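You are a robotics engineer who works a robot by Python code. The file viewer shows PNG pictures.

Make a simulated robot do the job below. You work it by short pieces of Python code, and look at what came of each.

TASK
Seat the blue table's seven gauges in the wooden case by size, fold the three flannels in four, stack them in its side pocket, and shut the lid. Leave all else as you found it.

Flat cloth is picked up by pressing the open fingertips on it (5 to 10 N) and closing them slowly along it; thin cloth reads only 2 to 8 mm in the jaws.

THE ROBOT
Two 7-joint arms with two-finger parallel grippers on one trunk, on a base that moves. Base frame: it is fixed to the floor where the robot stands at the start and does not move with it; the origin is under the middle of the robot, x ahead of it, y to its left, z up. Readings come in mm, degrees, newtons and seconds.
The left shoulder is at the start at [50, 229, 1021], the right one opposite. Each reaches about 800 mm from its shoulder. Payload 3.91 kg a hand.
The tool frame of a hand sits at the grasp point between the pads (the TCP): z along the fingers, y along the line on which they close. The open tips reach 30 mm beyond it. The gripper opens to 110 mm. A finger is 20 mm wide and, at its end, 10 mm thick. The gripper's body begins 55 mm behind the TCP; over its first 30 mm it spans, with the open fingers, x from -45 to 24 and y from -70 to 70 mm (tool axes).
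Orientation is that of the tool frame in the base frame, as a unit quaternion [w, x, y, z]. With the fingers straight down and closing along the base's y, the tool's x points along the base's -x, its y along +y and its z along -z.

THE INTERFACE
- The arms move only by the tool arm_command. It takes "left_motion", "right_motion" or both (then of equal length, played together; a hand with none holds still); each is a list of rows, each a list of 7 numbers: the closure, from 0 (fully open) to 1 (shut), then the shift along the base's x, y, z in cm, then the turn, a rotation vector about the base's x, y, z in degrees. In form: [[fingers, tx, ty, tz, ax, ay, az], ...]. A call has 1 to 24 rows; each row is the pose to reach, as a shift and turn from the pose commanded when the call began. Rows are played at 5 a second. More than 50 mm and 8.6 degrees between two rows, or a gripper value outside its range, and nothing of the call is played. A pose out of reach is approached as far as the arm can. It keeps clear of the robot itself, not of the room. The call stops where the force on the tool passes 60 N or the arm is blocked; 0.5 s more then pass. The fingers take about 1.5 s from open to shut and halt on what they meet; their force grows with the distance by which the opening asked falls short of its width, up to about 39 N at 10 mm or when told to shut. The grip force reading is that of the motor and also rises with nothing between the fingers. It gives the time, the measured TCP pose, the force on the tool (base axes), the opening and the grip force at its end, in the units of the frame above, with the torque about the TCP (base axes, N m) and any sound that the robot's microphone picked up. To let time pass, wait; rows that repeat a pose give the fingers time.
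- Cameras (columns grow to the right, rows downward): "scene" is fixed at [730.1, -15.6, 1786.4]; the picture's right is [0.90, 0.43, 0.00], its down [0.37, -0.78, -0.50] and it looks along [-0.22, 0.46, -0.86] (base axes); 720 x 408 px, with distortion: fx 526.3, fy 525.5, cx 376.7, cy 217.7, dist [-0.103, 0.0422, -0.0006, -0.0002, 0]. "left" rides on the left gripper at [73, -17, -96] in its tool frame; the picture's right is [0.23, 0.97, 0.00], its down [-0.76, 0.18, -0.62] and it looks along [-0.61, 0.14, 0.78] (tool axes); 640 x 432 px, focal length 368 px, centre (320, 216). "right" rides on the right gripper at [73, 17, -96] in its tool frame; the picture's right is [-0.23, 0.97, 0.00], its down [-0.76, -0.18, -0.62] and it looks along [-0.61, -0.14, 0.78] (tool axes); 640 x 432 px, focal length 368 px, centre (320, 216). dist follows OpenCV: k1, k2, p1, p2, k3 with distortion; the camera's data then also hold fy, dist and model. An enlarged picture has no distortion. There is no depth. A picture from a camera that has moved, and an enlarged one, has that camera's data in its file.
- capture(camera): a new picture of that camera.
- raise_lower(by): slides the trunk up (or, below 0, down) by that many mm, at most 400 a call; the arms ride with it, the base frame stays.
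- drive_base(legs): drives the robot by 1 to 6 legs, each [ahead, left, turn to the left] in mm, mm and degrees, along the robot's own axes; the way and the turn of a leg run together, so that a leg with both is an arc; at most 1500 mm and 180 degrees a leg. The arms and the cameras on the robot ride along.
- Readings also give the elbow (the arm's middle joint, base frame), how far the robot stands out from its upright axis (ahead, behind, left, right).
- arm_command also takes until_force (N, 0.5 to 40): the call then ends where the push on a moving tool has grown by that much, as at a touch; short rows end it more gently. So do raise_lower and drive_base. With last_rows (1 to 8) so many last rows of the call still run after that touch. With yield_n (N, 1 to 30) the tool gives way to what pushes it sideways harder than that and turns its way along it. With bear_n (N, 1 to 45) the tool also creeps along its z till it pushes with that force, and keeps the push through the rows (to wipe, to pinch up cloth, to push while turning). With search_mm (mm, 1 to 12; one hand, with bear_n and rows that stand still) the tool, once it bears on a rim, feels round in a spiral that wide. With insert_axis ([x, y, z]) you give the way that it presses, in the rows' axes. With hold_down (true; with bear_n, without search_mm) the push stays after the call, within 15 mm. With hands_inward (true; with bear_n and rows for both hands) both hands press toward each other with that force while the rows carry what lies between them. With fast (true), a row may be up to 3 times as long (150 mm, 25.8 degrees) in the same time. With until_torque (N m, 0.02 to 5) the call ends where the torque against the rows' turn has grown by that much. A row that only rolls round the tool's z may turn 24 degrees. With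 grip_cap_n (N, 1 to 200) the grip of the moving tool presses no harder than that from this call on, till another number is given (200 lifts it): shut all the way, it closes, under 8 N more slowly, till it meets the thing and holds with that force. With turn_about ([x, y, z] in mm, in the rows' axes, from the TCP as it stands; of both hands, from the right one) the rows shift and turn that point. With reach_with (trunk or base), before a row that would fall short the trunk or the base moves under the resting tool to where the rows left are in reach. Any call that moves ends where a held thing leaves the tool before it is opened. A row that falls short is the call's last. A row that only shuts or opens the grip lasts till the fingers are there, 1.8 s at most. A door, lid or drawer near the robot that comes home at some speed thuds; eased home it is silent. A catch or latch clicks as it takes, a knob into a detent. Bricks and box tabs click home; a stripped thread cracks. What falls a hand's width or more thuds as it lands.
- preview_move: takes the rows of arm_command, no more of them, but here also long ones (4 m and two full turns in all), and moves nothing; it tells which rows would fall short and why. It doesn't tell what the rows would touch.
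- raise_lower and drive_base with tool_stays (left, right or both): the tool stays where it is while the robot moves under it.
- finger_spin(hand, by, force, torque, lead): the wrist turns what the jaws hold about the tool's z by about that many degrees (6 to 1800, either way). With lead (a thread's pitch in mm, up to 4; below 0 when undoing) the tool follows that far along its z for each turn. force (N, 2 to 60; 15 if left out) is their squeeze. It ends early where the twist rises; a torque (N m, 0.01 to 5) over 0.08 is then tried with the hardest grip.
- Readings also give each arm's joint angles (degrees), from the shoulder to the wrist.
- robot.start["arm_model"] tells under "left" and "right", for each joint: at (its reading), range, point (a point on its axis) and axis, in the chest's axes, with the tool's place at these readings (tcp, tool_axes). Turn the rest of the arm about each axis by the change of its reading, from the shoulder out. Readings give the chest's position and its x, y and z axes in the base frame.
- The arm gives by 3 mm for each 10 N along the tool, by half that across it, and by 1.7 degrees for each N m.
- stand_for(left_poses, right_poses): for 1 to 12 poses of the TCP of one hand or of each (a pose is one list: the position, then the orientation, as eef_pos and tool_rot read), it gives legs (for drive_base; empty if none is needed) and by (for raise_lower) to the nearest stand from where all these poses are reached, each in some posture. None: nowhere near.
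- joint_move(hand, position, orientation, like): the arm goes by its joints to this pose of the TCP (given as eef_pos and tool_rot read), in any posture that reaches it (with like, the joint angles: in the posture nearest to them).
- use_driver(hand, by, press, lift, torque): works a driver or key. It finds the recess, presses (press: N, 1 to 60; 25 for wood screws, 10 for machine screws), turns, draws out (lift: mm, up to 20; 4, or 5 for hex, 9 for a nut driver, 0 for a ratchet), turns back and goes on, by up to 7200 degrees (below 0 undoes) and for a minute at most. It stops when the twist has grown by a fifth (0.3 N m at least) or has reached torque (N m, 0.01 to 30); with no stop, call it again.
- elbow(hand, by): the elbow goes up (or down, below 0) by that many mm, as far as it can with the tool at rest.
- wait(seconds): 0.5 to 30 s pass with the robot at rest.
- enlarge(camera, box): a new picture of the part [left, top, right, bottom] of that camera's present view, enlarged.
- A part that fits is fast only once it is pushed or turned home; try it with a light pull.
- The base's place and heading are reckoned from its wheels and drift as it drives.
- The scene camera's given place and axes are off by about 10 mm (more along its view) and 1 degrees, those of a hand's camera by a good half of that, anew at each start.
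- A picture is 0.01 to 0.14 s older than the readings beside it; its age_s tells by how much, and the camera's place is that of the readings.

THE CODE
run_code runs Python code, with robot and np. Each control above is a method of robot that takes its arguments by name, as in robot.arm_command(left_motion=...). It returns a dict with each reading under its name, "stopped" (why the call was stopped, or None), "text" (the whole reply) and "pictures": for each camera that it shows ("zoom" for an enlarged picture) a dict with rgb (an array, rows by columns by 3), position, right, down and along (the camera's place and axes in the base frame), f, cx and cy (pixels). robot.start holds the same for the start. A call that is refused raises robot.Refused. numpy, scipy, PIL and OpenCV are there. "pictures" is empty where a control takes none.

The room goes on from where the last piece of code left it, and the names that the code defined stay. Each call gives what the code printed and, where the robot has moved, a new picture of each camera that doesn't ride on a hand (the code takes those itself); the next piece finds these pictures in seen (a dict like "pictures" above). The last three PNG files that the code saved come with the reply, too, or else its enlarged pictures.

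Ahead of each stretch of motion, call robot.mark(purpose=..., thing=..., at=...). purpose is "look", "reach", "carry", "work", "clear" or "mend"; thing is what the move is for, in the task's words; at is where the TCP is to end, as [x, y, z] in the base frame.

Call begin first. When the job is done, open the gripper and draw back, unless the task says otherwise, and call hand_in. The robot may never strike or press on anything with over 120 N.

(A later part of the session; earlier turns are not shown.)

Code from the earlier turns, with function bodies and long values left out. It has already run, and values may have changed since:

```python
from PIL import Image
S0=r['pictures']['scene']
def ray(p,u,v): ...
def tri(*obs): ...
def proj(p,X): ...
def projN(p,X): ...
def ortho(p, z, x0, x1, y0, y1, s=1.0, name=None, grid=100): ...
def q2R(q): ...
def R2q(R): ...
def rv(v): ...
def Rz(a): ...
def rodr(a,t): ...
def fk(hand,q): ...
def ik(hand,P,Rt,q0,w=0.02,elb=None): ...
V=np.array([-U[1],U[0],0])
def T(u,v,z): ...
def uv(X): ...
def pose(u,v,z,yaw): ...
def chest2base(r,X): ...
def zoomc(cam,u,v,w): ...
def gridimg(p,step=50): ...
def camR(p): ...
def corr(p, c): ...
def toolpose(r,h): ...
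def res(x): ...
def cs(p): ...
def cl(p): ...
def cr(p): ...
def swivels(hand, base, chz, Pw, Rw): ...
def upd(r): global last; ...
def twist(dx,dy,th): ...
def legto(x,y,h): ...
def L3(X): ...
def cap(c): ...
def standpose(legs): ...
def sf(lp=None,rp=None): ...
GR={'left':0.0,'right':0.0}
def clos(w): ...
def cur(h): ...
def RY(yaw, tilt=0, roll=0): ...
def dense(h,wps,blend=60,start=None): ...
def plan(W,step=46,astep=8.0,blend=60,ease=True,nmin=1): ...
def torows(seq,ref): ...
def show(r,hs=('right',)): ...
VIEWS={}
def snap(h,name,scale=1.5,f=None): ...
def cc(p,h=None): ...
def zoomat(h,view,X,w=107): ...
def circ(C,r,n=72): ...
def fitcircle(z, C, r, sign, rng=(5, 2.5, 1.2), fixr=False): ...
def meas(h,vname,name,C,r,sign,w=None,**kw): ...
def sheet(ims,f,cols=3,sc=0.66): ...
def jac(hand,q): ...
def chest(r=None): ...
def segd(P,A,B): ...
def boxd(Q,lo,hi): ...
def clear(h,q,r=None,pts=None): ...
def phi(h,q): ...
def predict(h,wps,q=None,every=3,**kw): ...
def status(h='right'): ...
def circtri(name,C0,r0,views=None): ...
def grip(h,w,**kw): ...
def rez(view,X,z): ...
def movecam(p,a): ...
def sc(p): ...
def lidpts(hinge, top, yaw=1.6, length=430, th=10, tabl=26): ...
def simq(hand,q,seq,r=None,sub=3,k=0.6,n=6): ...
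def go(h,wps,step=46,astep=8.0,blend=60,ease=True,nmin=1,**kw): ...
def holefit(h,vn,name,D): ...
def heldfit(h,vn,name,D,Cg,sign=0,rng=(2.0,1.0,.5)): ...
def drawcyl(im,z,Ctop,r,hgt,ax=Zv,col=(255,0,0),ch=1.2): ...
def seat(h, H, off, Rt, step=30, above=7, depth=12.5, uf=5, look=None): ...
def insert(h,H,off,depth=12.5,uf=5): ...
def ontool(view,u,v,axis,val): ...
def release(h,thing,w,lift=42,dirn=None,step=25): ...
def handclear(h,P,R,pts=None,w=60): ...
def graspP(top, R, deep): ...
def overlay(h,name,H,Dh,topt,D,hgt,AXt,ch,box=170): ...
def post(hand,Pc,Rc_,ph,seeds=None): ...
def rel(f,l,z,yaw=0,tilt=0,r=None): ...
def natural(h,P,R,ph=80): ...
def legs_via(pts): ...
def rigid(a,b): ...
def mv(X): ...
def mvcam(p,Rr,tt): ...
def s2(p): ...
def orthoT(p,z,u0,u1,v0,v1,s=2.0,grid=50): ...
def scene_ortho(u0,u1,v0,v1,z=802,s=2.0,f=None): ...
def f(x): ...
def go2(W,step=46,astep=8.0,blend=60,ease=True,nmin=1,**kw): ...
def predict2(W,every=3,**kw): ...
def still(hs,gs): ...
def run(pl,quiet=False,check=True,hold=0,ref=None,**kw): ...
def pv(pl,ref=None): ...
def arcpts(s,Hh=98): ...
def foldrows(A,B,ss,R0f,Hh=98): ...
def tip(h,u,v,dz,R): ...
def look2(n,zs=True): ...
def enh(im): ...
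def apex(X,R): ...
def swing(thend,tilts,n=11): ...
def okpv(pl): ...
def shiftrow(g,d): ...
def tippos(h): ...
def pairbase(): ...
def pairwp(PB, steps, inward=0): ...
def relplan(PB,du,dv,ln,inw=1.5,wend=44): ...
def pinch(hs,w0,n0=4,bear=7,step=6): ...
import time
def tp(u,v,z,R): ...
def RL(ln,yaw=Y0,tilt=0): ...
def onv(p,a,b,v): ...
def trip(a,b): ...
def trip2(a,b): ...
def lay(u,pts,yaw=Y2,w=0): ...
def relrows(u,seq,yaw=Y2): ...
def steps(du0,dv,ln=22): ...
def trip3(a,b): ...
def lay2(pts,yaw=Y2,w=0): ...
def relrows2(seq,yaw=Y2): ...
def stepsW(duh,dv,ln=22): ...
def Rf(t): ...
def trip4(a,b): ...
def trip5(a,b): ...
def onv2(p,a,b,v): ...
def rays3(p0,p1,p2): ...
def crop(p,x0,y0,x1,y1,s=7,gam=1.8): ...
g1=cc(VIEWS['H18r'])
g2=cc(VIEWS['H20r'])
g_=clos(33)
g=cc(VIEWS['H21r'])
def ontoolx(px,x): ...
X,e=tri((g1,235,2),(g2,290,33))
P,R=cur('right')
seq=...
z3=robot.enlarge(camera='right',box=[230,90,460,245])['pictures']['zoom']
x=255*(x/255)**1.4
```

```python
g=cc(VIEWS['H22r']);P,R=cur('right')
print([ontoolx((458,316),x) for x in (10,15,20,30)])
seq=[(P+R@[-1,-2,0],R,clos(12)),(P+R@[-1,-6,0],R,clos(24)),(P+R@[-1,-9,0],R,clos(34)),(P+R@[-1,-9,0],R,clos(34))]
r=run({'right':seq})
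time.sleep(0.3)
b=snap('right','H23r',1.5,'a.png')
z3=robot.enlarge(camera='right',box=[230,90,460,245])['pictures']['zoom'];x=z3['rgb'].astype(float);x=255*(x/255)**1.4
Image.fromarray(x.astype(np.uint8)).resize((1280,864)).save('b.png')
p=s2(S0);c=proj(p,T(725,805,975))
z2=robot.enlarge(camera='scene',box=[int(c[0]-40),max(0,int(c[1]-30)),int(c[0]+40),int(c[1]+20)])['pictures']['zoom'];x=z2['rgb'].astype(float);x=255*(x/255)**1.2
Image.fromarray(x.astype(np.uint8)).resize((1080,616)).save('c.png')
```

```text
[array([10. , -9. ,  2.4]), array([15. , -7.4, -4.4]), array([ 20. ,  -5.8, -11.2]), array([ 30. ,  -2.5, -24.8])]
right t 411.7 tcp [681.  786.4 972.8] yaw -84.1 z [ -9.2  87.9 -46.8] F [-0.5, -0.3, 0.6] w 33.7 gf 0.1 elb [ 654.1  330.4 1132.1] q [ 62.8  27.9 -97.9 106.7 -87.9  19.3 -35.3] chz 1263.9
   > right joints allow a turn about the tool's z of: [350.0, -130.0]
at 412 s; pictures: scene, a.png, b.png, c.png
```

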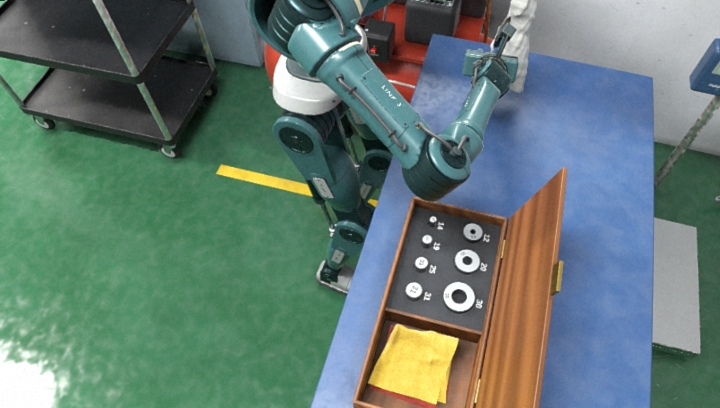

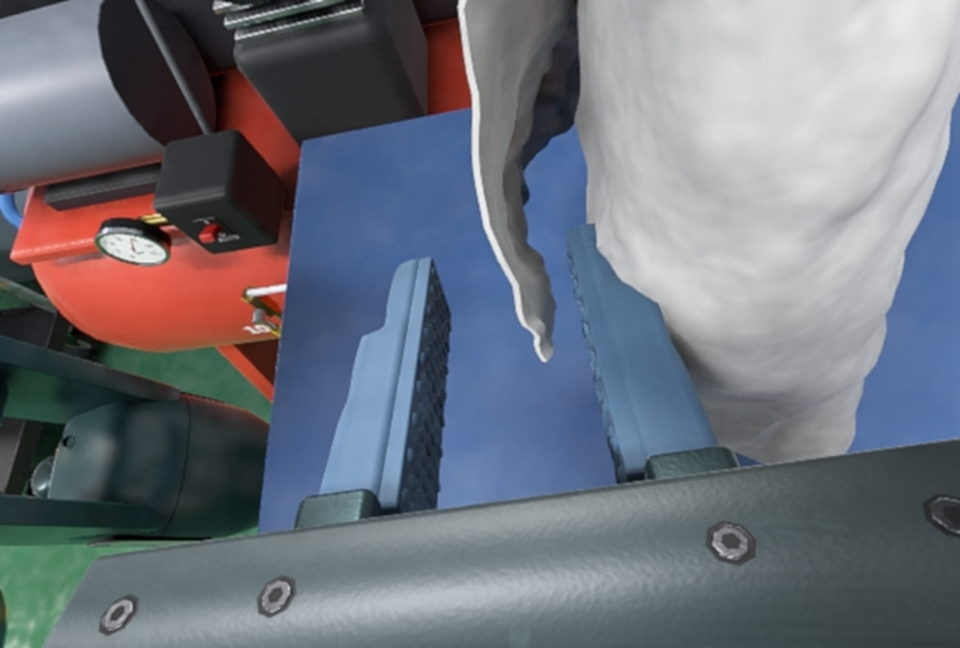

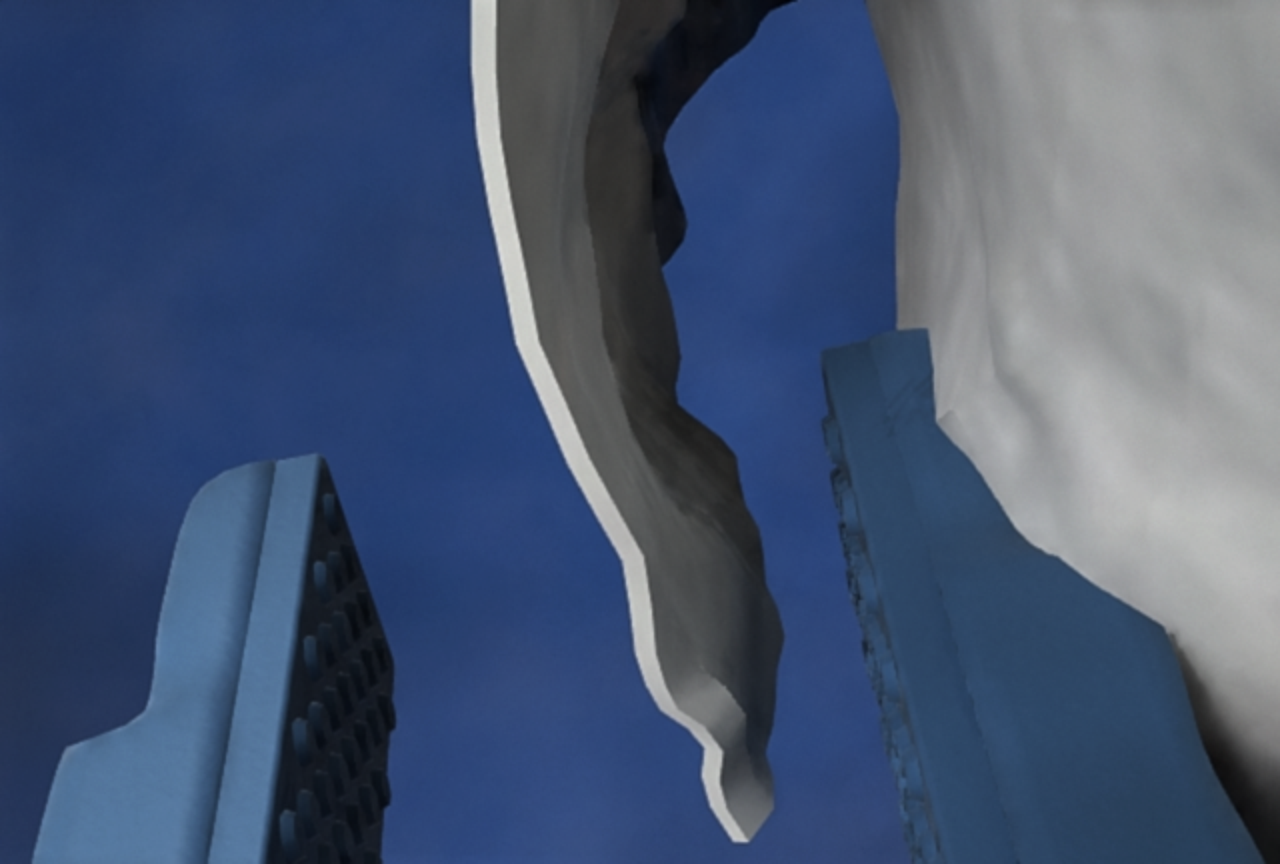

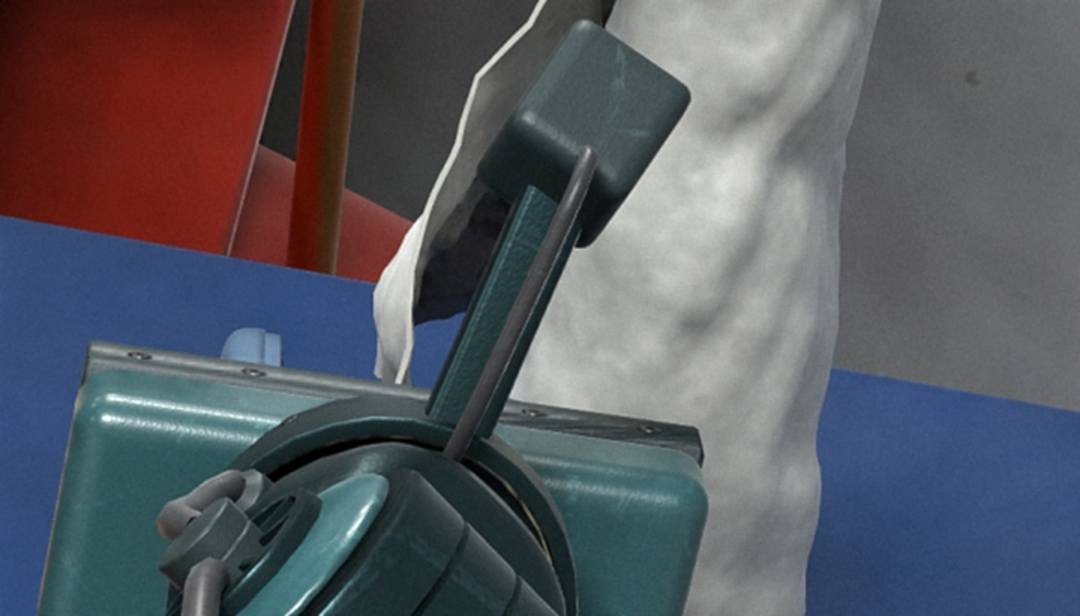

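```python
g=cc(VIEWS['H23r']);P,R=cur('right')
for nm,px in(('k1',(488,228)),('k2',(518,290)),('tip',(545,360))): print(nm,[ontoolx(px,x) for x in (-15,-5,5,12,20,30)])
seq=[(P+R@[6,1,2],R,clos(32)),(P+R@[13,2,4],R,clos(24)),(P+R@[13,2,5],R,clos(16)),(P+R@[13,2,5],R,clos(8)),(P+R@[13,2,5],R,1.0),(P+R@[13,2,5],R,1.0),(P+R@[13,2,5],R,1.0)]
r=run({'right':seq})
b=snap('right','H24r',1.5,'a.png')
z3=robot.enlarge(camera='right',box=[230,90,460,245])['pictures']['zoom'];x=z3['rgb'].astype(float);x=255*(x/255)**1.1
Image.fromarray(x.astype(np.uint8)).resize((1280,864)).save('b.png')
```

```text
k1 [array([-15. ,  -7.7,  86.2]), array([-5. , -5.4, 67.3]), array([ 5. , -3.1, 48.4]), array([12. , -1.6, 35.2]), array([20. ,  0.3, 20.1]), array([30. ,  2.5,  1.2])]
k2 [array([-15. ,   1.3,  43.8]), array([-5. ,  2.7, 29.4]), array([ 5.,  4., 15.]), array([12. ,  4.9,  4.9]), array([20. ,  5.9, -6.6]), array([ 30. ,   7.2, -21. ])]
tip [array([-15. ,   6.7,  11.2]), array([-5. ,  7.4,  0.2]), array([  5. ,   8.2, -10.8]), array([ 12. ,   8.7, -18.4]), array([ 20. ,   9.3, -27.2]), array([ 30. ,  10. , -38.2])]
right t 413.8 tcp [682.  797.7 981.7] yaw -84.0 z [ -9.3  87.9 -46.7] F [-0.6, 0.0, 0.4] w 1.9 gf 38.4 elb [ 660.5  339.7 1137.1] q [ 64.3  26.  -98.  106.5 -90.2  19.4 -31.2] chz 1263.9
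   > left_mean force: [0.83, -0.29, -0.23]
   > right_mean force: [-0.61, 0.0, 0.35]
   > right joints allow a turn about the tool's z of: [350.0, -140.0]
at 414 s; pictures: scene, a.png, b.png
```

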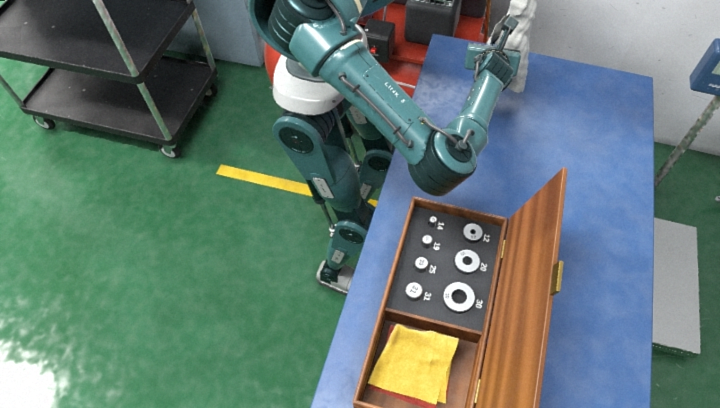

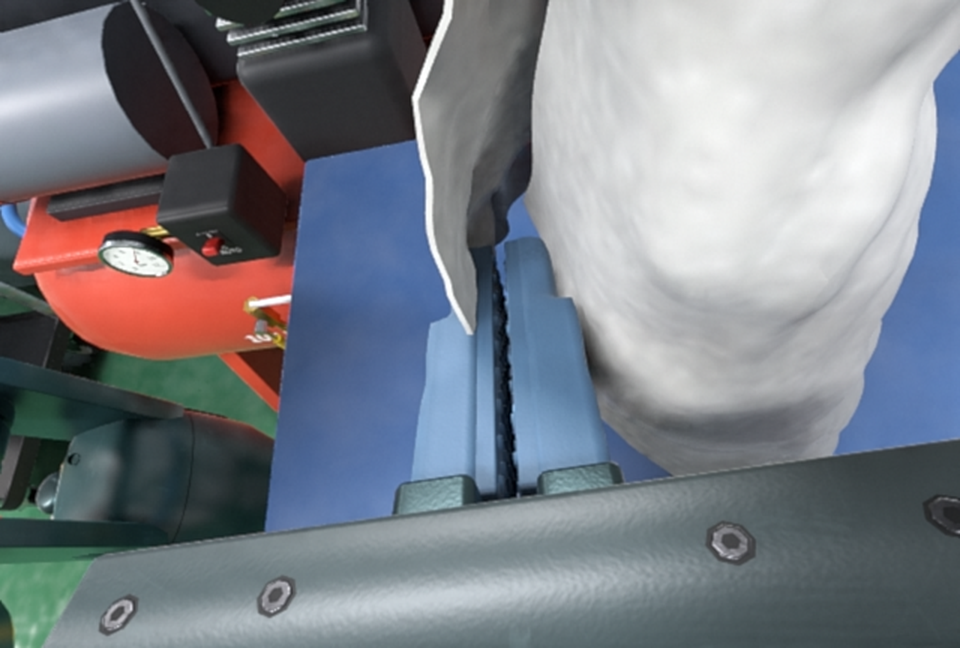

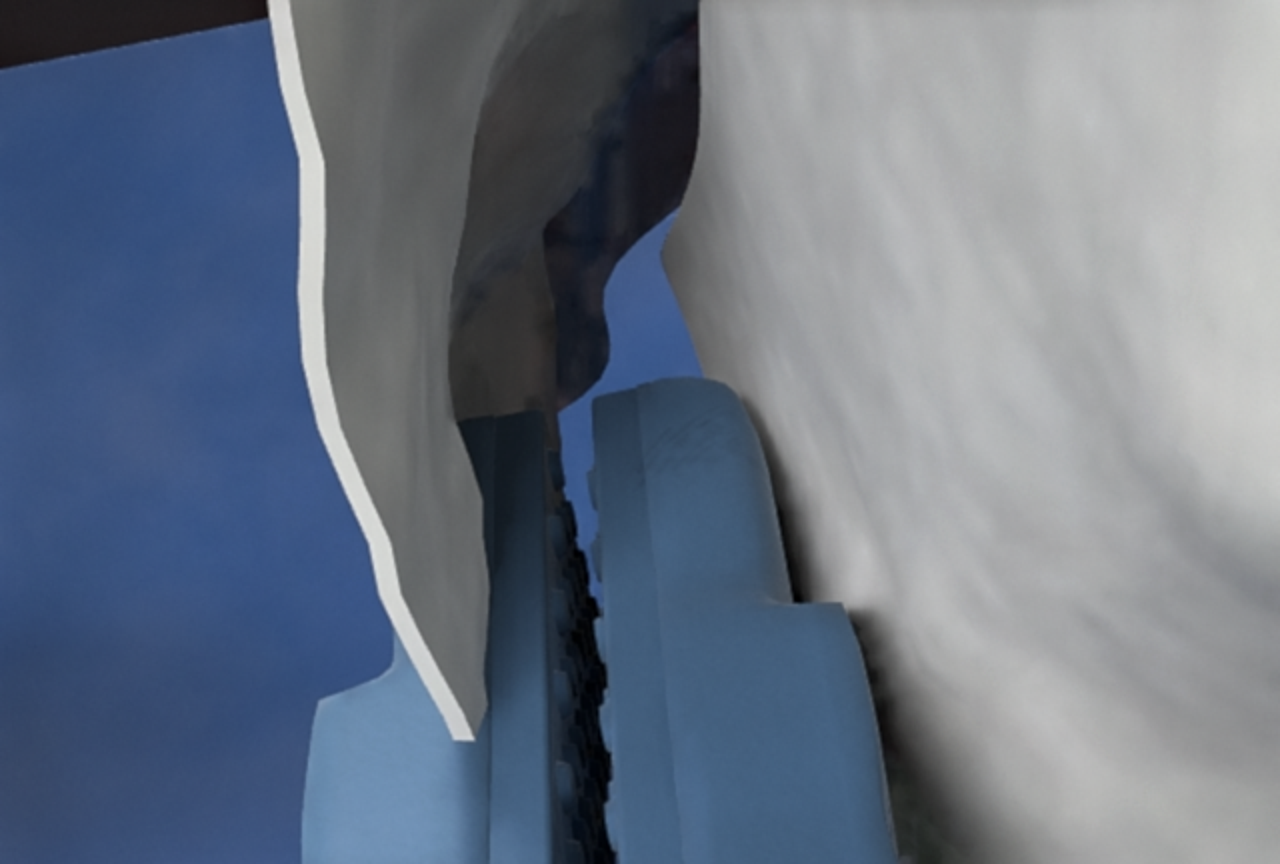

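```python
W={'right':[(T(700,722,1010),RY(-88,-50),0),(T(750,692,1068),RY(-90,-30),0),(T(800,690,1100),RY(-90,-15),0)],
   'left':[(T(740,850,1150),RY(130,-35),0),(T(770,875,1135),RY(190,-5),0),(T(800,885,1112),RY(238,5),0)]}
pl=plan(W,step=22,astep=7);n=len(pl['left']);print(n)
def hb(h,P,R):
    s=1 if h=='right' else -1;pts=[]
    for lo,hi in(([-45,-25,-100],[24,25,-55]),([-26,-70,-115],[26,70,-55]),([-10,-20,-55],[10,20,30]),([30,17*s-22,-135],[100,17*s+22,-85]),([-45,-45,-230],[45,45,-115])):
        gx=[np.linspace(a_,b_,4) for a_,b_ in zip(lo,hi)];pts.append(np.stack(np.meshgrid(*gx),-1).reshape(-1,3))
    return np.vstack(pts)@R.T+P
from scipy.spatial.distance import cdist
for i in list(range(0,n,3))+[n-1]:
    (Pr,Rr,_),(Pl,Rl_,_)=pl['right'][i],pl['left'][i]
    print(i,'grips %.0f'%np.linalg.norm(Pr+Rr@[0,0,10]-Pl-Rl_@[0,0,20]),'gap %.0f'%cdist(hb('right',Pr,Rr),hb('left',Pl,Rl_)).min())
Q=predict2(W,every=6,step=22,astep=7)
```

```text
28
0 grips 181 gap 52
3 grips 173 gap 65
6 grips 171 gap 73
9 grips 171 gap 88
12 grips 174 gap 95
15 grips 177 gap 78
18 grips 181 gap 66
21 grips 186 gap 58
24 grips 188 gap 59
27 grips 191 gap 69
27 grips 191 gap 69
right 0 [682.9 793.7 983.2] err 0 phi 97 elb [ 660.6  336.7 1139. ] clr [168.7 155.7 152.4 204.1] [ 65.  27. -98. 107. -91.  20. -30.]
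left 0 [ 730.3  841.2 1159.4] err 0 phi 101 elb [ 534.  1179.5 1195.1] clr [650.2 765.2 562.7 383.4] [ 61.  62. -63. 104. -31.  73. -78.]
right 6 [ 693.7  750.  1000. ] err 0 phi 95 elb [ 654.7  304.  1164.2] clr [182.7 169.7 155.3 184.9] [ 69.  33. -96. 114. -97.  28. -20.]
left 6 [ 736.5  846.7 1153.6] err 0 phi 96 elb [ 496.  1203.6 1241.4] clr [650.2 810.  570.4 407.1] [ 75.  73. -70. 125. -66.  53. -26.]
right 12 [ 712.8  716.6 1024.6] err 0 phi 94 elb [ 655.6  289.4 1193.8] clr [194.4 181.4 158.9 177.6] [ 75.  37. -93. 116. -96.  40. -15.]
left 12 [ 747.7  856.4 1146.3] err 0 phi 97 elb [ 547.6 1180.8 1259.7] clr [650.2 772.4 527.8 393. ] [ 87.  63. -75. 131. -96.  74.  33.]
right 18 [ 742.9  698.1 1058.1] err 0 phi 92 elb [ 671.5  303.6 1232.1] clr [200.5 187.5 173.2 196.5] [ 83.  34. -91. 112. -90.  56. -13.]
left 18 [ 765.7  870.5 1136.6] err 0 phi 94 elb [ 601.3 1141.3 1280.1] clr [650.2 722.1 482.1 397.5] [ 94.  50. -83. 118. -91.  93.  68.]
right 24 [ 782.7  690.7 1088.9] err 0 phi 89 elb [ 690.1  339.2 1268.1] clr [211.4 198.4 192.9 206.1] [ 91.  26. -90. 101. -84.  70. -15.]
left 24 [ 789.6  881.5 1120. ] err 0 phi 90 elb [ 613.4 1128.9 1289.4] clr [650.2 709.3 474.5 401.9] [ 96.  47. -90. 105. -83.  92.  99.]
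right 27 [ 800.  690. 1100.] err 0 phi 88 elb [ 696.5  358.7 1282.2] clr [217.5 204.5 202.5 210.5] [ 94.  22. -91.  95. -82.  76. -17.]
left 27 [ 800.  885. 1112.] err 0 phi 88 elb [ 614.2 1128.  1289.6] clr [650.2 708.3 478.9 411.1] [ 97.  47. -92. 101. -80.  90. 112.]
at 414 s; pictures: none, as the robot has not moved
```

```python
robot.mark(purpose='mend',thing='white flannel',at=L3(W['right'][-1][0]))
r=run(pl)
a,b=look2('H25')
p=s2(S0);c=proj(p,T(810,790,980))
zq=robot.enlarge(camera='scene',box=[int(c[0]-80),max(0,int(c[1]-65)),int(c[0]+80),int(c[1]+65)])['pictures']['zoom'];x=zq['rgb'].astype(float);x=255*(x/255)**1.2
Image.fromarray(x.astype(np.uint8)).resize((1440,822)).save('c.png')
```

```text
right t 421.0 tcp [ 800.3  690.3 1100.2] yaw -89.8 z [  0.2  25.9 -96.6] F [-0.1, -0.4, 0.4] w 1.9 gf 38.6 elb [ 693.7  361.3 1306.9] q [ 99.3  22.  -97.9  95.1 -77.3  70.6 -18.1] chz 1262.4
left t 421.0 tcp [ 800.3  884.7 1111.6] yaw -121.7 z [ -4.9  -7.5 -99.6] F [0.7, -0.2, 0.0] w 2.0 gf 28.8 elb [ 616.7 1127.2 1266.2] q [ 90.2  46.5 -83.4 101.1 -83.7  94.9 112.4] chz 1262.4
   > left joints allow a turn about the tool's z of: [280.0, -60.0]
   > right joints allow a turn about the tool's z of: [220.0, -150.0]
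at 422 s; pictures: scene, a.png, c.png
```

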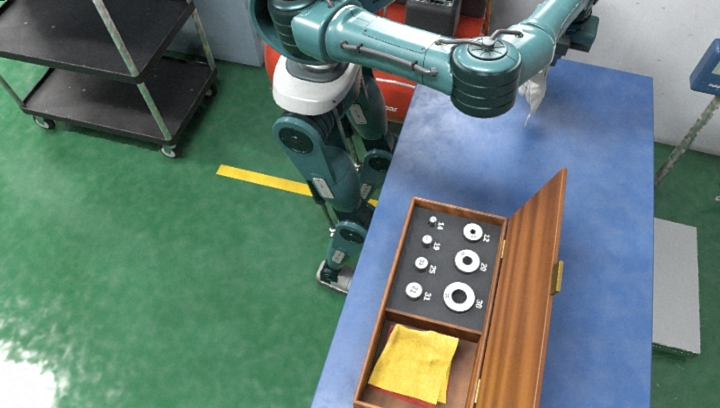

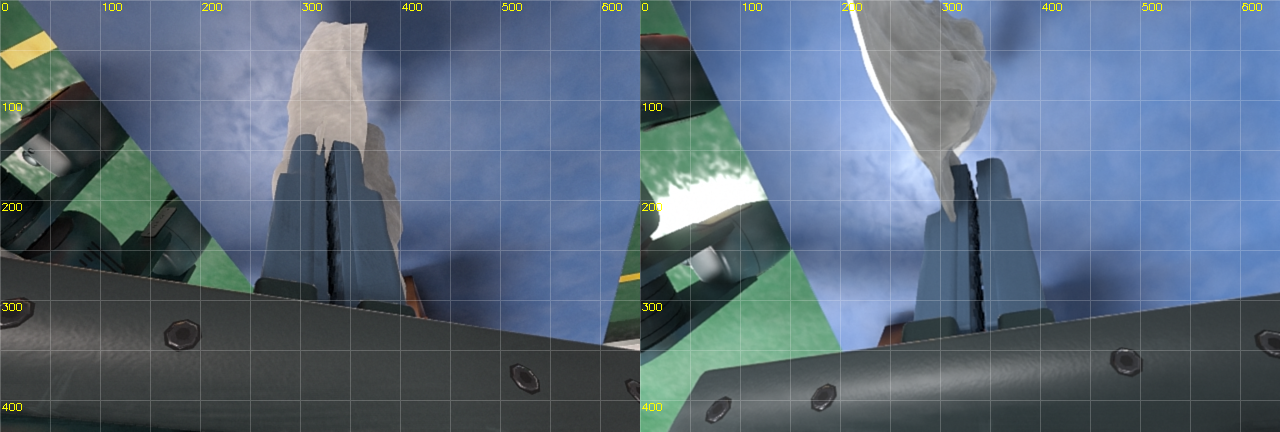

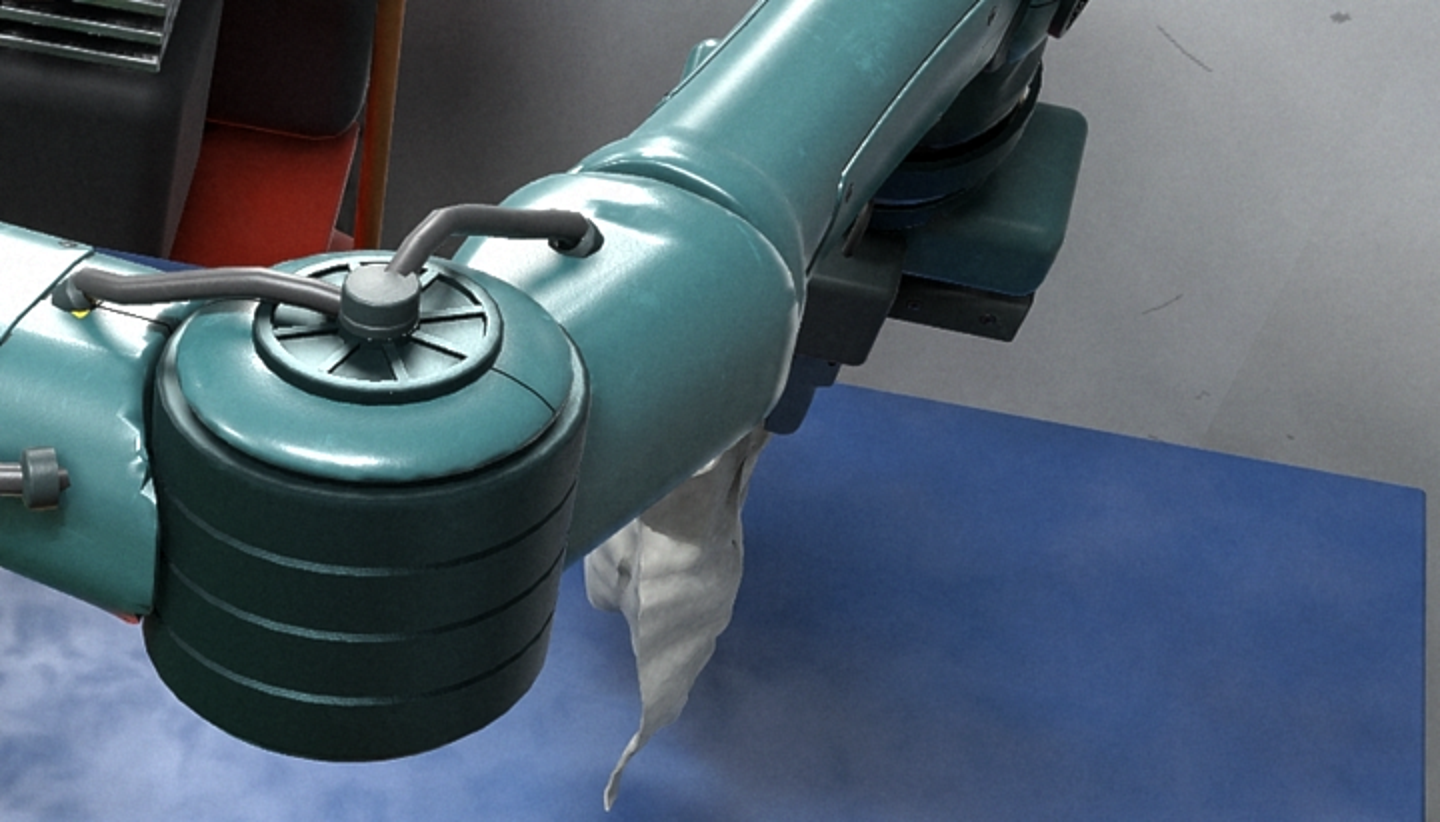

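```python
rows=[shiftrow(1.0,T(0,-d,0)) for d in range(4,45,4)]
robot.mark(purpose='mend',thing='white flannel',at=L3(cur('right')[0]+T(0,-25,0)))
r=upd(robot.arm_command(right_motion=rows,until_force=2.0));show(r,['right','left'])
a,b=look2('H26')
```

```text
right t 423.5 tcp [ 800.3  685.1 1100.2] yaw -89.8 z [  0.2  25.9 -96.6] F [0.0, 0.4, 0.4] w 1.9 gf 39.1 elb [ 692.7  355.4 1307. ] q [ 99.3  23.  -97.9  95.8 -77.4  70.6 -18.3] chz 1262.4
left t 423.5 tcp [ 800.3  883.9 1111.9] yaw -121.9 z [ -4.9  -7.2 -99.6] F [1.1, -1.3, -0.2] w 1.9 gf 28.9 elb [ 617.6 1125.9 1266.1] q [ 90.3  46.4 -83.4 101.1 -83.7  95.  112.4] chz 1262.4
   > right joints allow a turn about the tool's z of: [220.0, -150.0]
   > stopped in row 3 (right hand): the force on the tool changed by as much as was asked; the commanded pose now lies on the row's line, as far along as the tool got
at 424 s; pictures: scene, a.png
```

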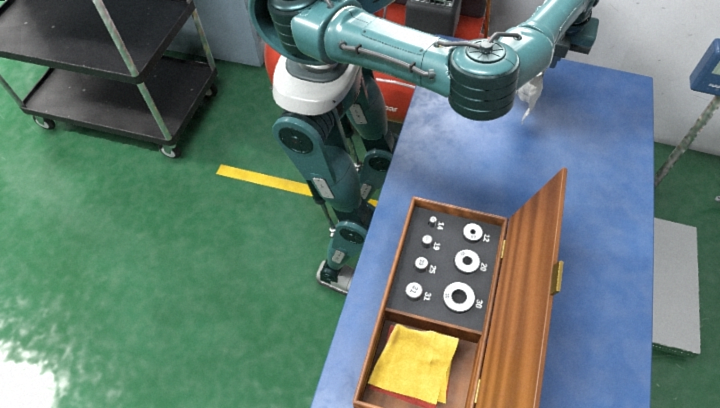

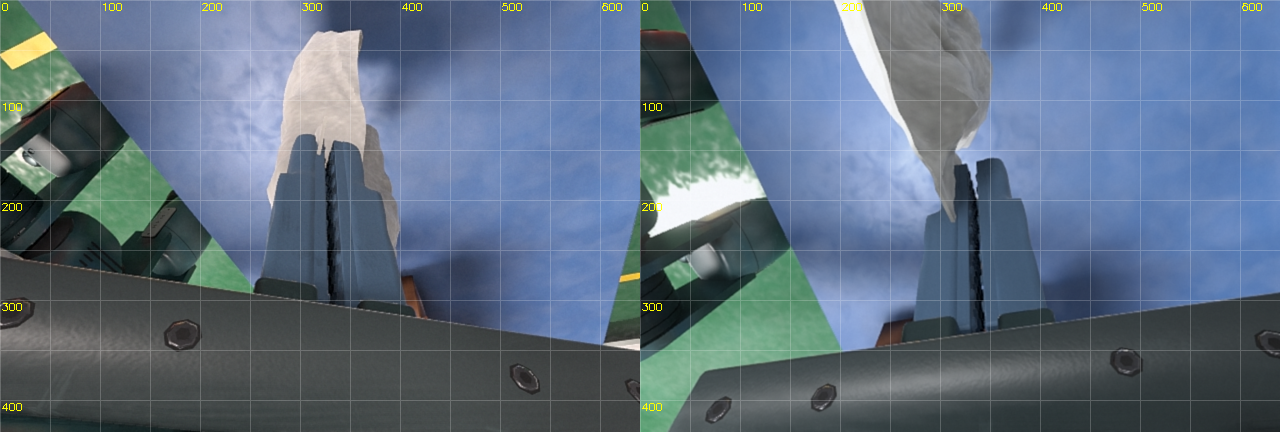

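```python
PB=pairbase();print({h:uv(PB[h][0]) for h in PB})
def trailW(seq):
    W={'right':[],'left':[]}
    for u_,z_,ln,dy in seq:
        for h in W:
            t0,R0_=PB[h];q_=uv(t0);Rr=rv(-V*ln)@(Rz(dy) if h=='left' else np.eye(3))@R0_
            zz_=z_+(0 if h=='right' else (9*min(1,(z_-808)/200)-5*(1-min(1,(z_-808)/200))))
            W[h].append((T(u_,q_[1]+(1 if h=='right' else -1),zz_)-Rr@[0,0,30],Rr,0))
    return W
seq=[(880,1055,0,0),(872,1026,0,0),(835,1002,2,0),(765,932,7,0),(695,860,13,0),(648,824,17,0),(628,812,18,0)]
W=trailW(seq)
print(robot.preview_move(**{h+'_motion':torows([(P,R,1.0) for P,R,w in W[h]],cur(h)) for h in W})['text'])
Q=predict2(W,every=4,step=24,blend=25)
```

```text
{'right': array([ 800.3,  692.8, 1071.2]), 'left': array([ 798.8,  881.7, 1082. ])}
every row is in reach
right 0 [ 812.7  685.2 1097.7] err 0 phi 81 elb [ 694.5  360.5 1303.3] clr [235.1 222.1 208.6 203.4] [ 99.  22. -98.  93. -77.  71. -21.]
left 0 [ 812.9  883.7 1109.1] err 0 phi 94 elb [ 622.6 1120.3 1267.7] clr [649.6 692.9 475.  408.6] [ 91.  45. -85.  98. -84.  94. 111.]
right 4 [ 868.   686.1 1055.4] err 0 phi 83 elb [ 704.2  386.9 1272.2] clr [204.7 191.7 168.  191.2] [ 92.  17. -98.  77. -78.  70. -31.]
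left 4 [ 869.5  882.9 1065.3] err 0 phi 90 elb [ 647.7 1089.  1258.3] clr [640.2 654.  455.6 402.6] [ 89.  38. -90.  82. -86.  88. 102.]
right 8 [797.8 686.1 996. ] err 0 phi 81 elb [ 696.4  358.3 1251.2] clr [194.7 181.7 155.2 188.5] [  89.   22. -104.   98.  -94.   61.  -14.]
left 8 [ 799.3  882.9 1003.2] err 0 phi 87 elb [ 610.8 1131.2 1236.6] clr [650.  699.7 442.7 399.7] [ 84.  48. -95. 104. -95.  78. 114.]
right 12 [732.9 686.1 932.4] err 0 phi 83 elb [ 690.4  353.  1211.3] clr [173.3 160.3 156.9 208.5] [  81.   23. -109.  110. -117.   58.    5.]
left 12 [734.2 882.9 935.3] err 0 phi 86 elb [ 579.5 1153.2 1206.3] clr [650.1 725.4 450.6 406.1] [  75.   54. -100.  118. -113.   69.  126.]
right 16 [665.6 686.1 871.2] err 0 phi 91 elb [ 673.4  358.5 1147.4] clr [158.6 145.6 165.6 237. ] [  69.   22. -113.  116. -143.   63.   20.]
left 16 [666.8 882.9 869.9] err 0 phi 86 elb [ 545.1 1164.1 1165.3] clr [650.1 743.2 475.2 419.6] [  60.   57. -103.  126. -139.   64.  138.]
right 19 [619.  686.1 839.5] err 0 phi 99 elb [ 654.1  365.7 1105.2] clr [165.5 152.5 172.5 260.2] [  60.   21. -117.  118. -158.   69.   27.]
left 19 [620.2 882.9 836.2] err 0 phi 89 elb [ 514.5 1167.8 1136.2] clr [650.1 755.8 496.3 434.2] [  46.   59. -101.  128. -157.   64.  145.]
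at 427 s; pictures: scene
```

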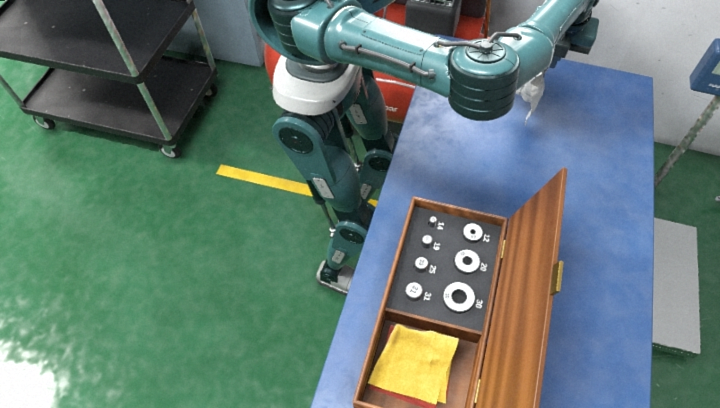

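```python
robot.mark(purpose='mend',thing='white flannel',at=L3(W['right'][-1][0]))
r=go2(W,step=22,blend=25)
a,b=look2('H27')
im,zp=scene_ortho(560,940,600,980,z=806,s=2.4,f='b.png')
```

```text
right t 431.5 tcp [618.5 686.3 839.9] yaw -90.2 z [ 30.1  25.6 -91.8] F [0.2, -0.1, 1.5] w 1.9 gf 38.9 elb [ 674.3  384.  1130. ] q [  66.3   16.9 -123.2  118.2 -156.4   66.3   34.2] chz 1261.8
left t 431.5 tcp [620.3 883.5 836.1] yaw -123.2 z [ 25.4  -7.4 -96.4] F [1.0, -1.3, 0.0] w 1.9 gf 28.8 elb [ 523.2 1167.5 1143. ] q [  50.3   58.3 -105.7  128.4 -156.3   63.2  146.3] chz 1261.8
   > left joints allow a turn about the tool's z of: [350.0, -70.0]
   > right joints allow a turn about the tool's z of: [170.0, -240.0]
at 432 s; pictures: scene, a.png, b.png
```

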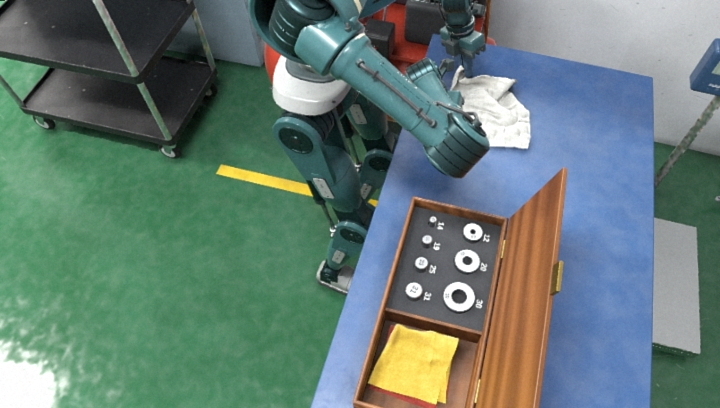

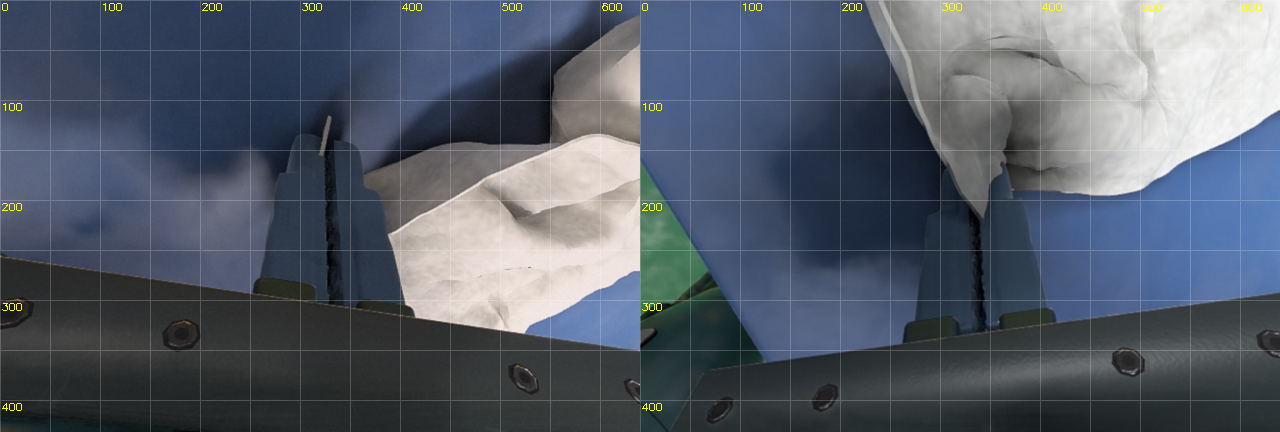

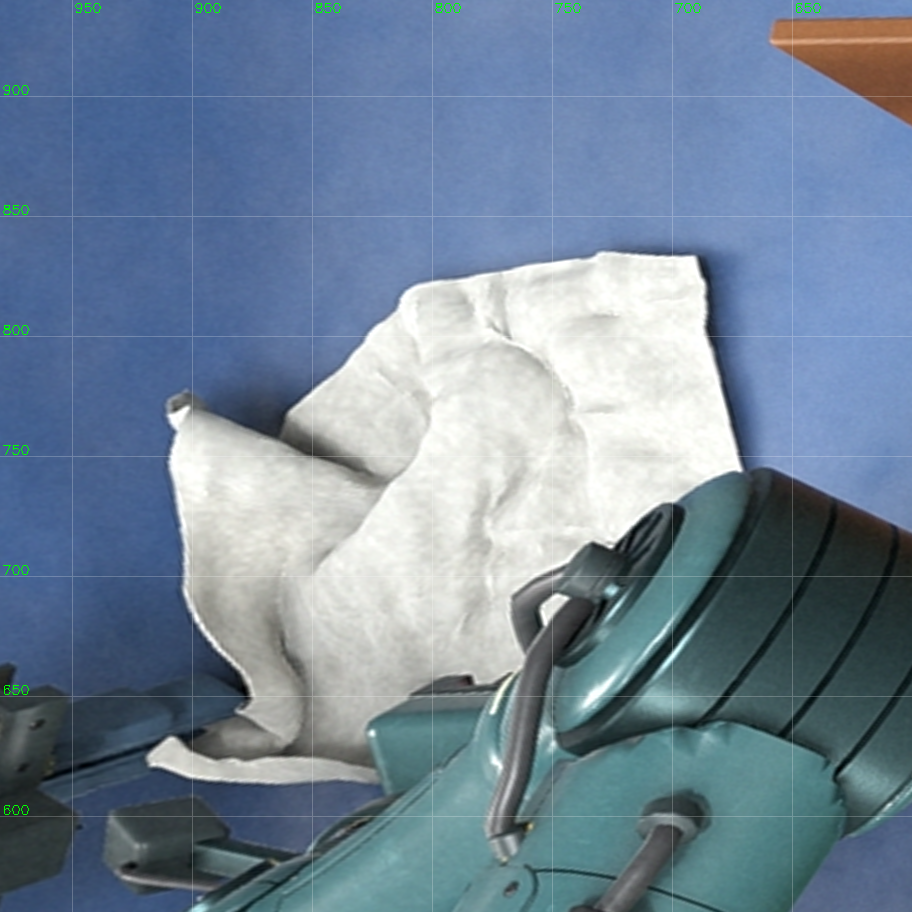

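```python
P,R=cur('left');dz=R@[0,0,-1]
Rl=RY(225,0)
seq=[(P,R,clos(12)),(P+dz*2,R,clos(22)),(P+dz*15+T(-4,3,0),R,clos(26)),(P+dz*42+T(-4,3,0),R,clos(30))]
robot.mark(purpose='mend',thing='white flannel',at=L3(T(790,905,935)))
r=run({'left':seq},quiet=True)
r=go('left',[(T(660,895,925),RY(232,2),60),(T(790,905,935),Rl,100)])
a=snap('left','H28l',1.5,'a.png')
p=s2(S0);c=proj(p,T(750,830,810))
zq=robot.enlarge(camera='scene',box=[int(c[0]-55),max(0,int(c[1]-35)),int(c[0]+55),int(c[1]+35)])['pictures']['zoom'];x=zq['rgb'].astype(float);x=255*(x/255)**1.6
Image.fromarray(x.astype(np.uint8)).resize((1440,822)).save('c.png')
```

```text
left t 434.6 tcp [790.3 904.4 934.7] yaw -134.7 z [  -0.1   -0.4 -100. ] F [0.2, -0.3, 0.2] w 100.1 gf 0.1 elb [ 606.  1128.9 1201. ] q [  74.7   47.3  -95.   100.5 -103.3   76.    99.6] chz 1262.2
   > left joints allow a turn about the tool's z of: [270.0, -70.0]
at 435 s; pictures: scene, a.png, c.png
```

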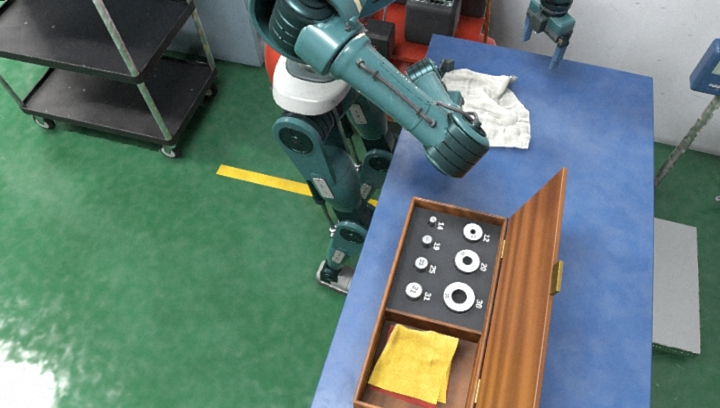

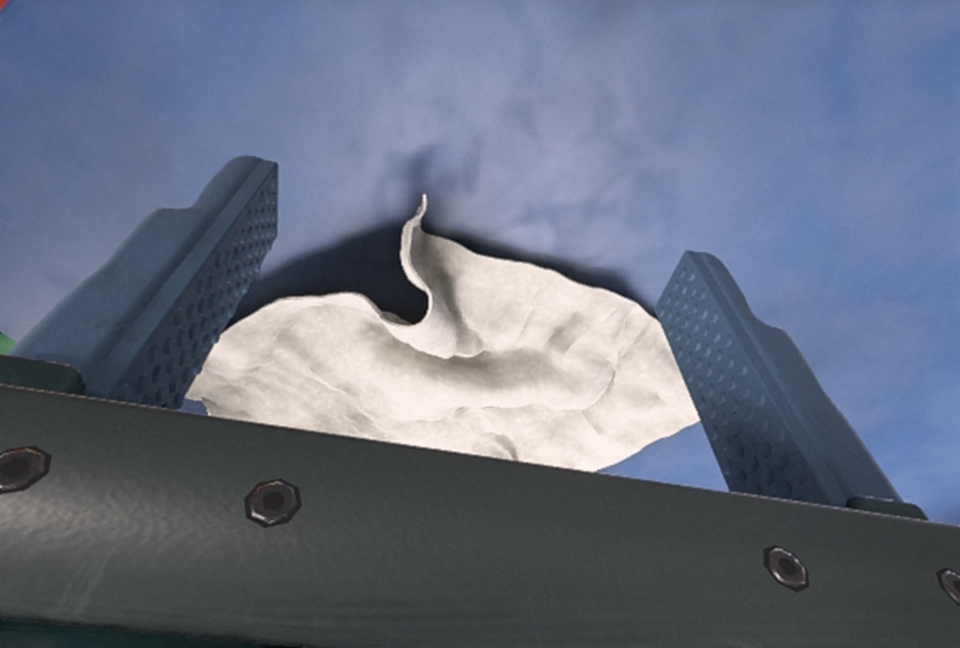

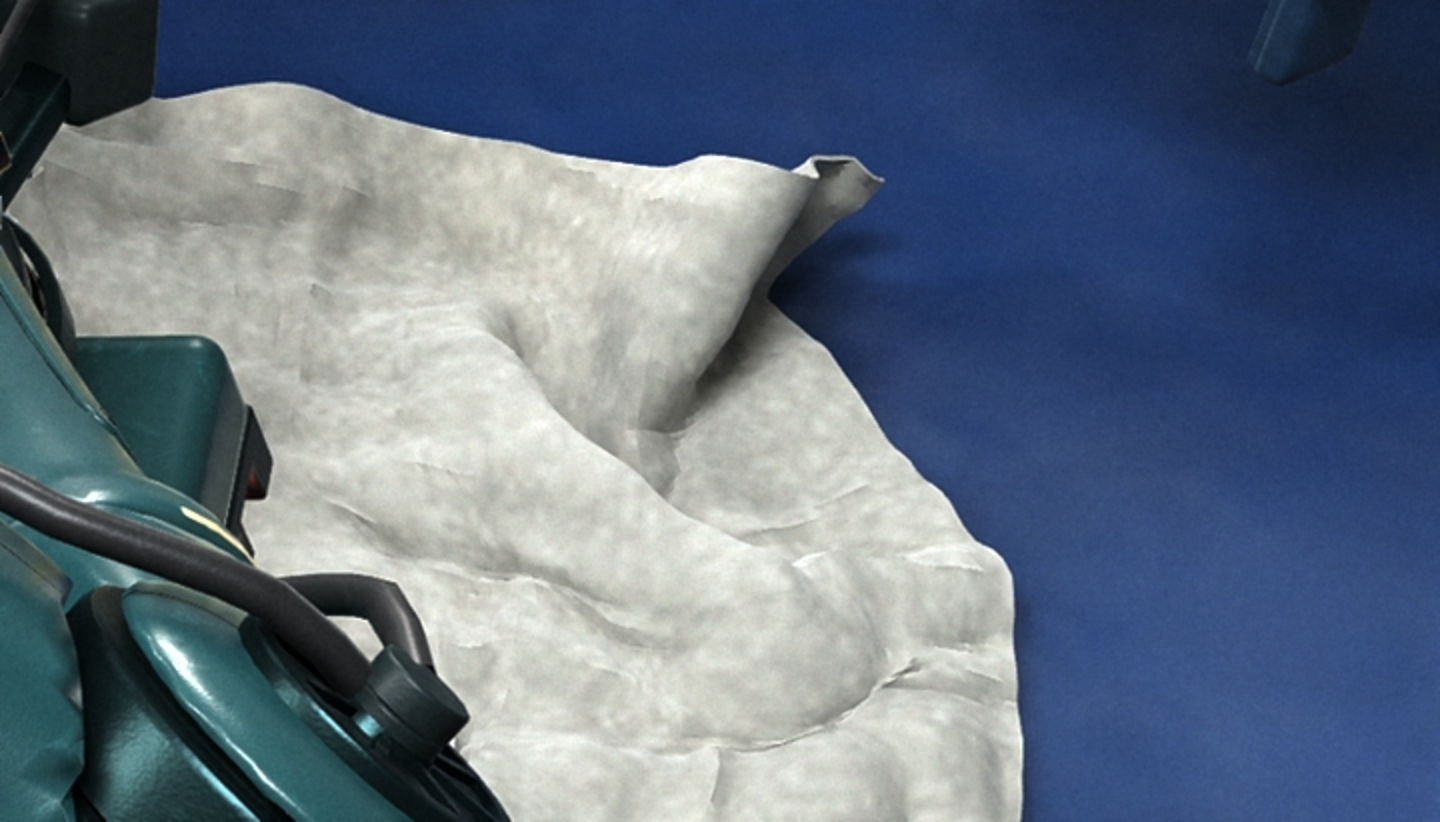

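```python
zs=s2(zq);g=cc(VIEWS['H28l'])
print('D',trip5((884,180),(424,195)))
print('k',trip5((855,157),(420,215)),trip5((812,158),(403,250)),trip5((812,158),(408,225)))
print('other',trip5((700,157),(360,293)),trip5((768,298),(425,232)),trip5((1005,565),(660,320)))
z3=robot.enlarge(camera='left',box=[200,100,400,260])['pictures']['zoom'];x=z3['rgb'].astype(float);x=255*(x/255)**1.8
Image.fromarray(x.astype(np.uint8)).resize((1280,864)).save('b.png')
print(uv(tippos('right')))
```

```text
D (array([757.3, 895.1, 825.3]), 2.1)
k (array([751.5, 891.8, 832.2]), 0.0) (array([740.5, 884.5, 837.3]), 1.8) (array([743.2, 890.3, 830.5]), 0.9)
other (array([715.3, 877.6, 839. ]), 3.4) (array([739.4, 873. , 804.9]), 1.6) (array([806.6, 787.4, 824.8]), 5.1)
[627.8 693.9 812.2]
at 435 s; pictures: b.png
```

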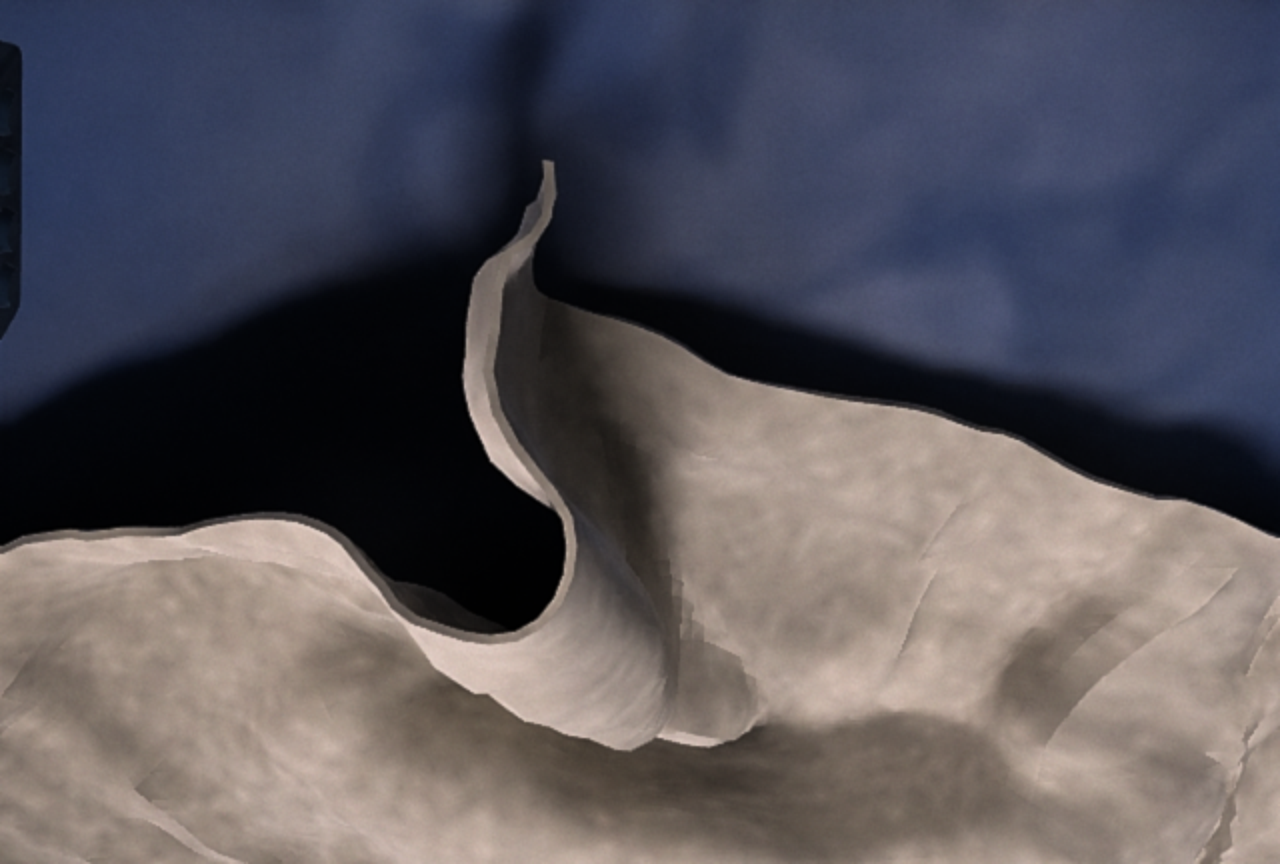

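```python
Rl=RY(222,0);P0=tip('left',745,884,8,Rl)
robot.mark(purpose='mend',thing='white flannel',at=L3(P0))
r=go('left',[(tip('left',752,890,55,Rl),Rl,40),(P0,Rl,30)],step=28,blend=25)
a=snap('left','H29l',1.5,'b.png')
rows=[shiftrow(clos(w),T(0,0,0)) for w in(22,14,7,0,0,0)]
r=upd(robot.arm_command(left_motion=rows));GR['left']=1.0;show(r,['left'])
a=snap('left','H30l',1.5,'a.png')
```

```text
left t 436.5 tcp [745.  885.1 835.8] yaw -137.9 z [  -0.2    0.8 -100. ] F [0.7, -0.4, -0.2] w 29.8 gf 0.1 elb [ 601.2 1114.6 1153. ] q [  63.6   43.6  -99.9   99.3 -115.4   66.9  104. ] chz 1262.2
   > left joints allow a turn about the tool's z of: [280.0, -70.0]
left t 438.0 tcp [745.2 884.4 836. ] yaw -137.9 z [  -0.2    0.8 -100. ] F [0.9, -0.5, 0.1] w 1.9 gf 39.4 elb [ 601.2 1114.6 1153. ] q [  63.6   43.5  -99.9   99.4 -115.4   67.   104.1] chz 1262.2
   > left_mean force: [0.8, -0.4, -0.06]
   > right_mean force: [0.22, -1.08, 1.72]
   > left joints allow a turn about the tool's z of: [280.0, -70.0]
at 438 s; pictures: scene, b.png, a.png
```

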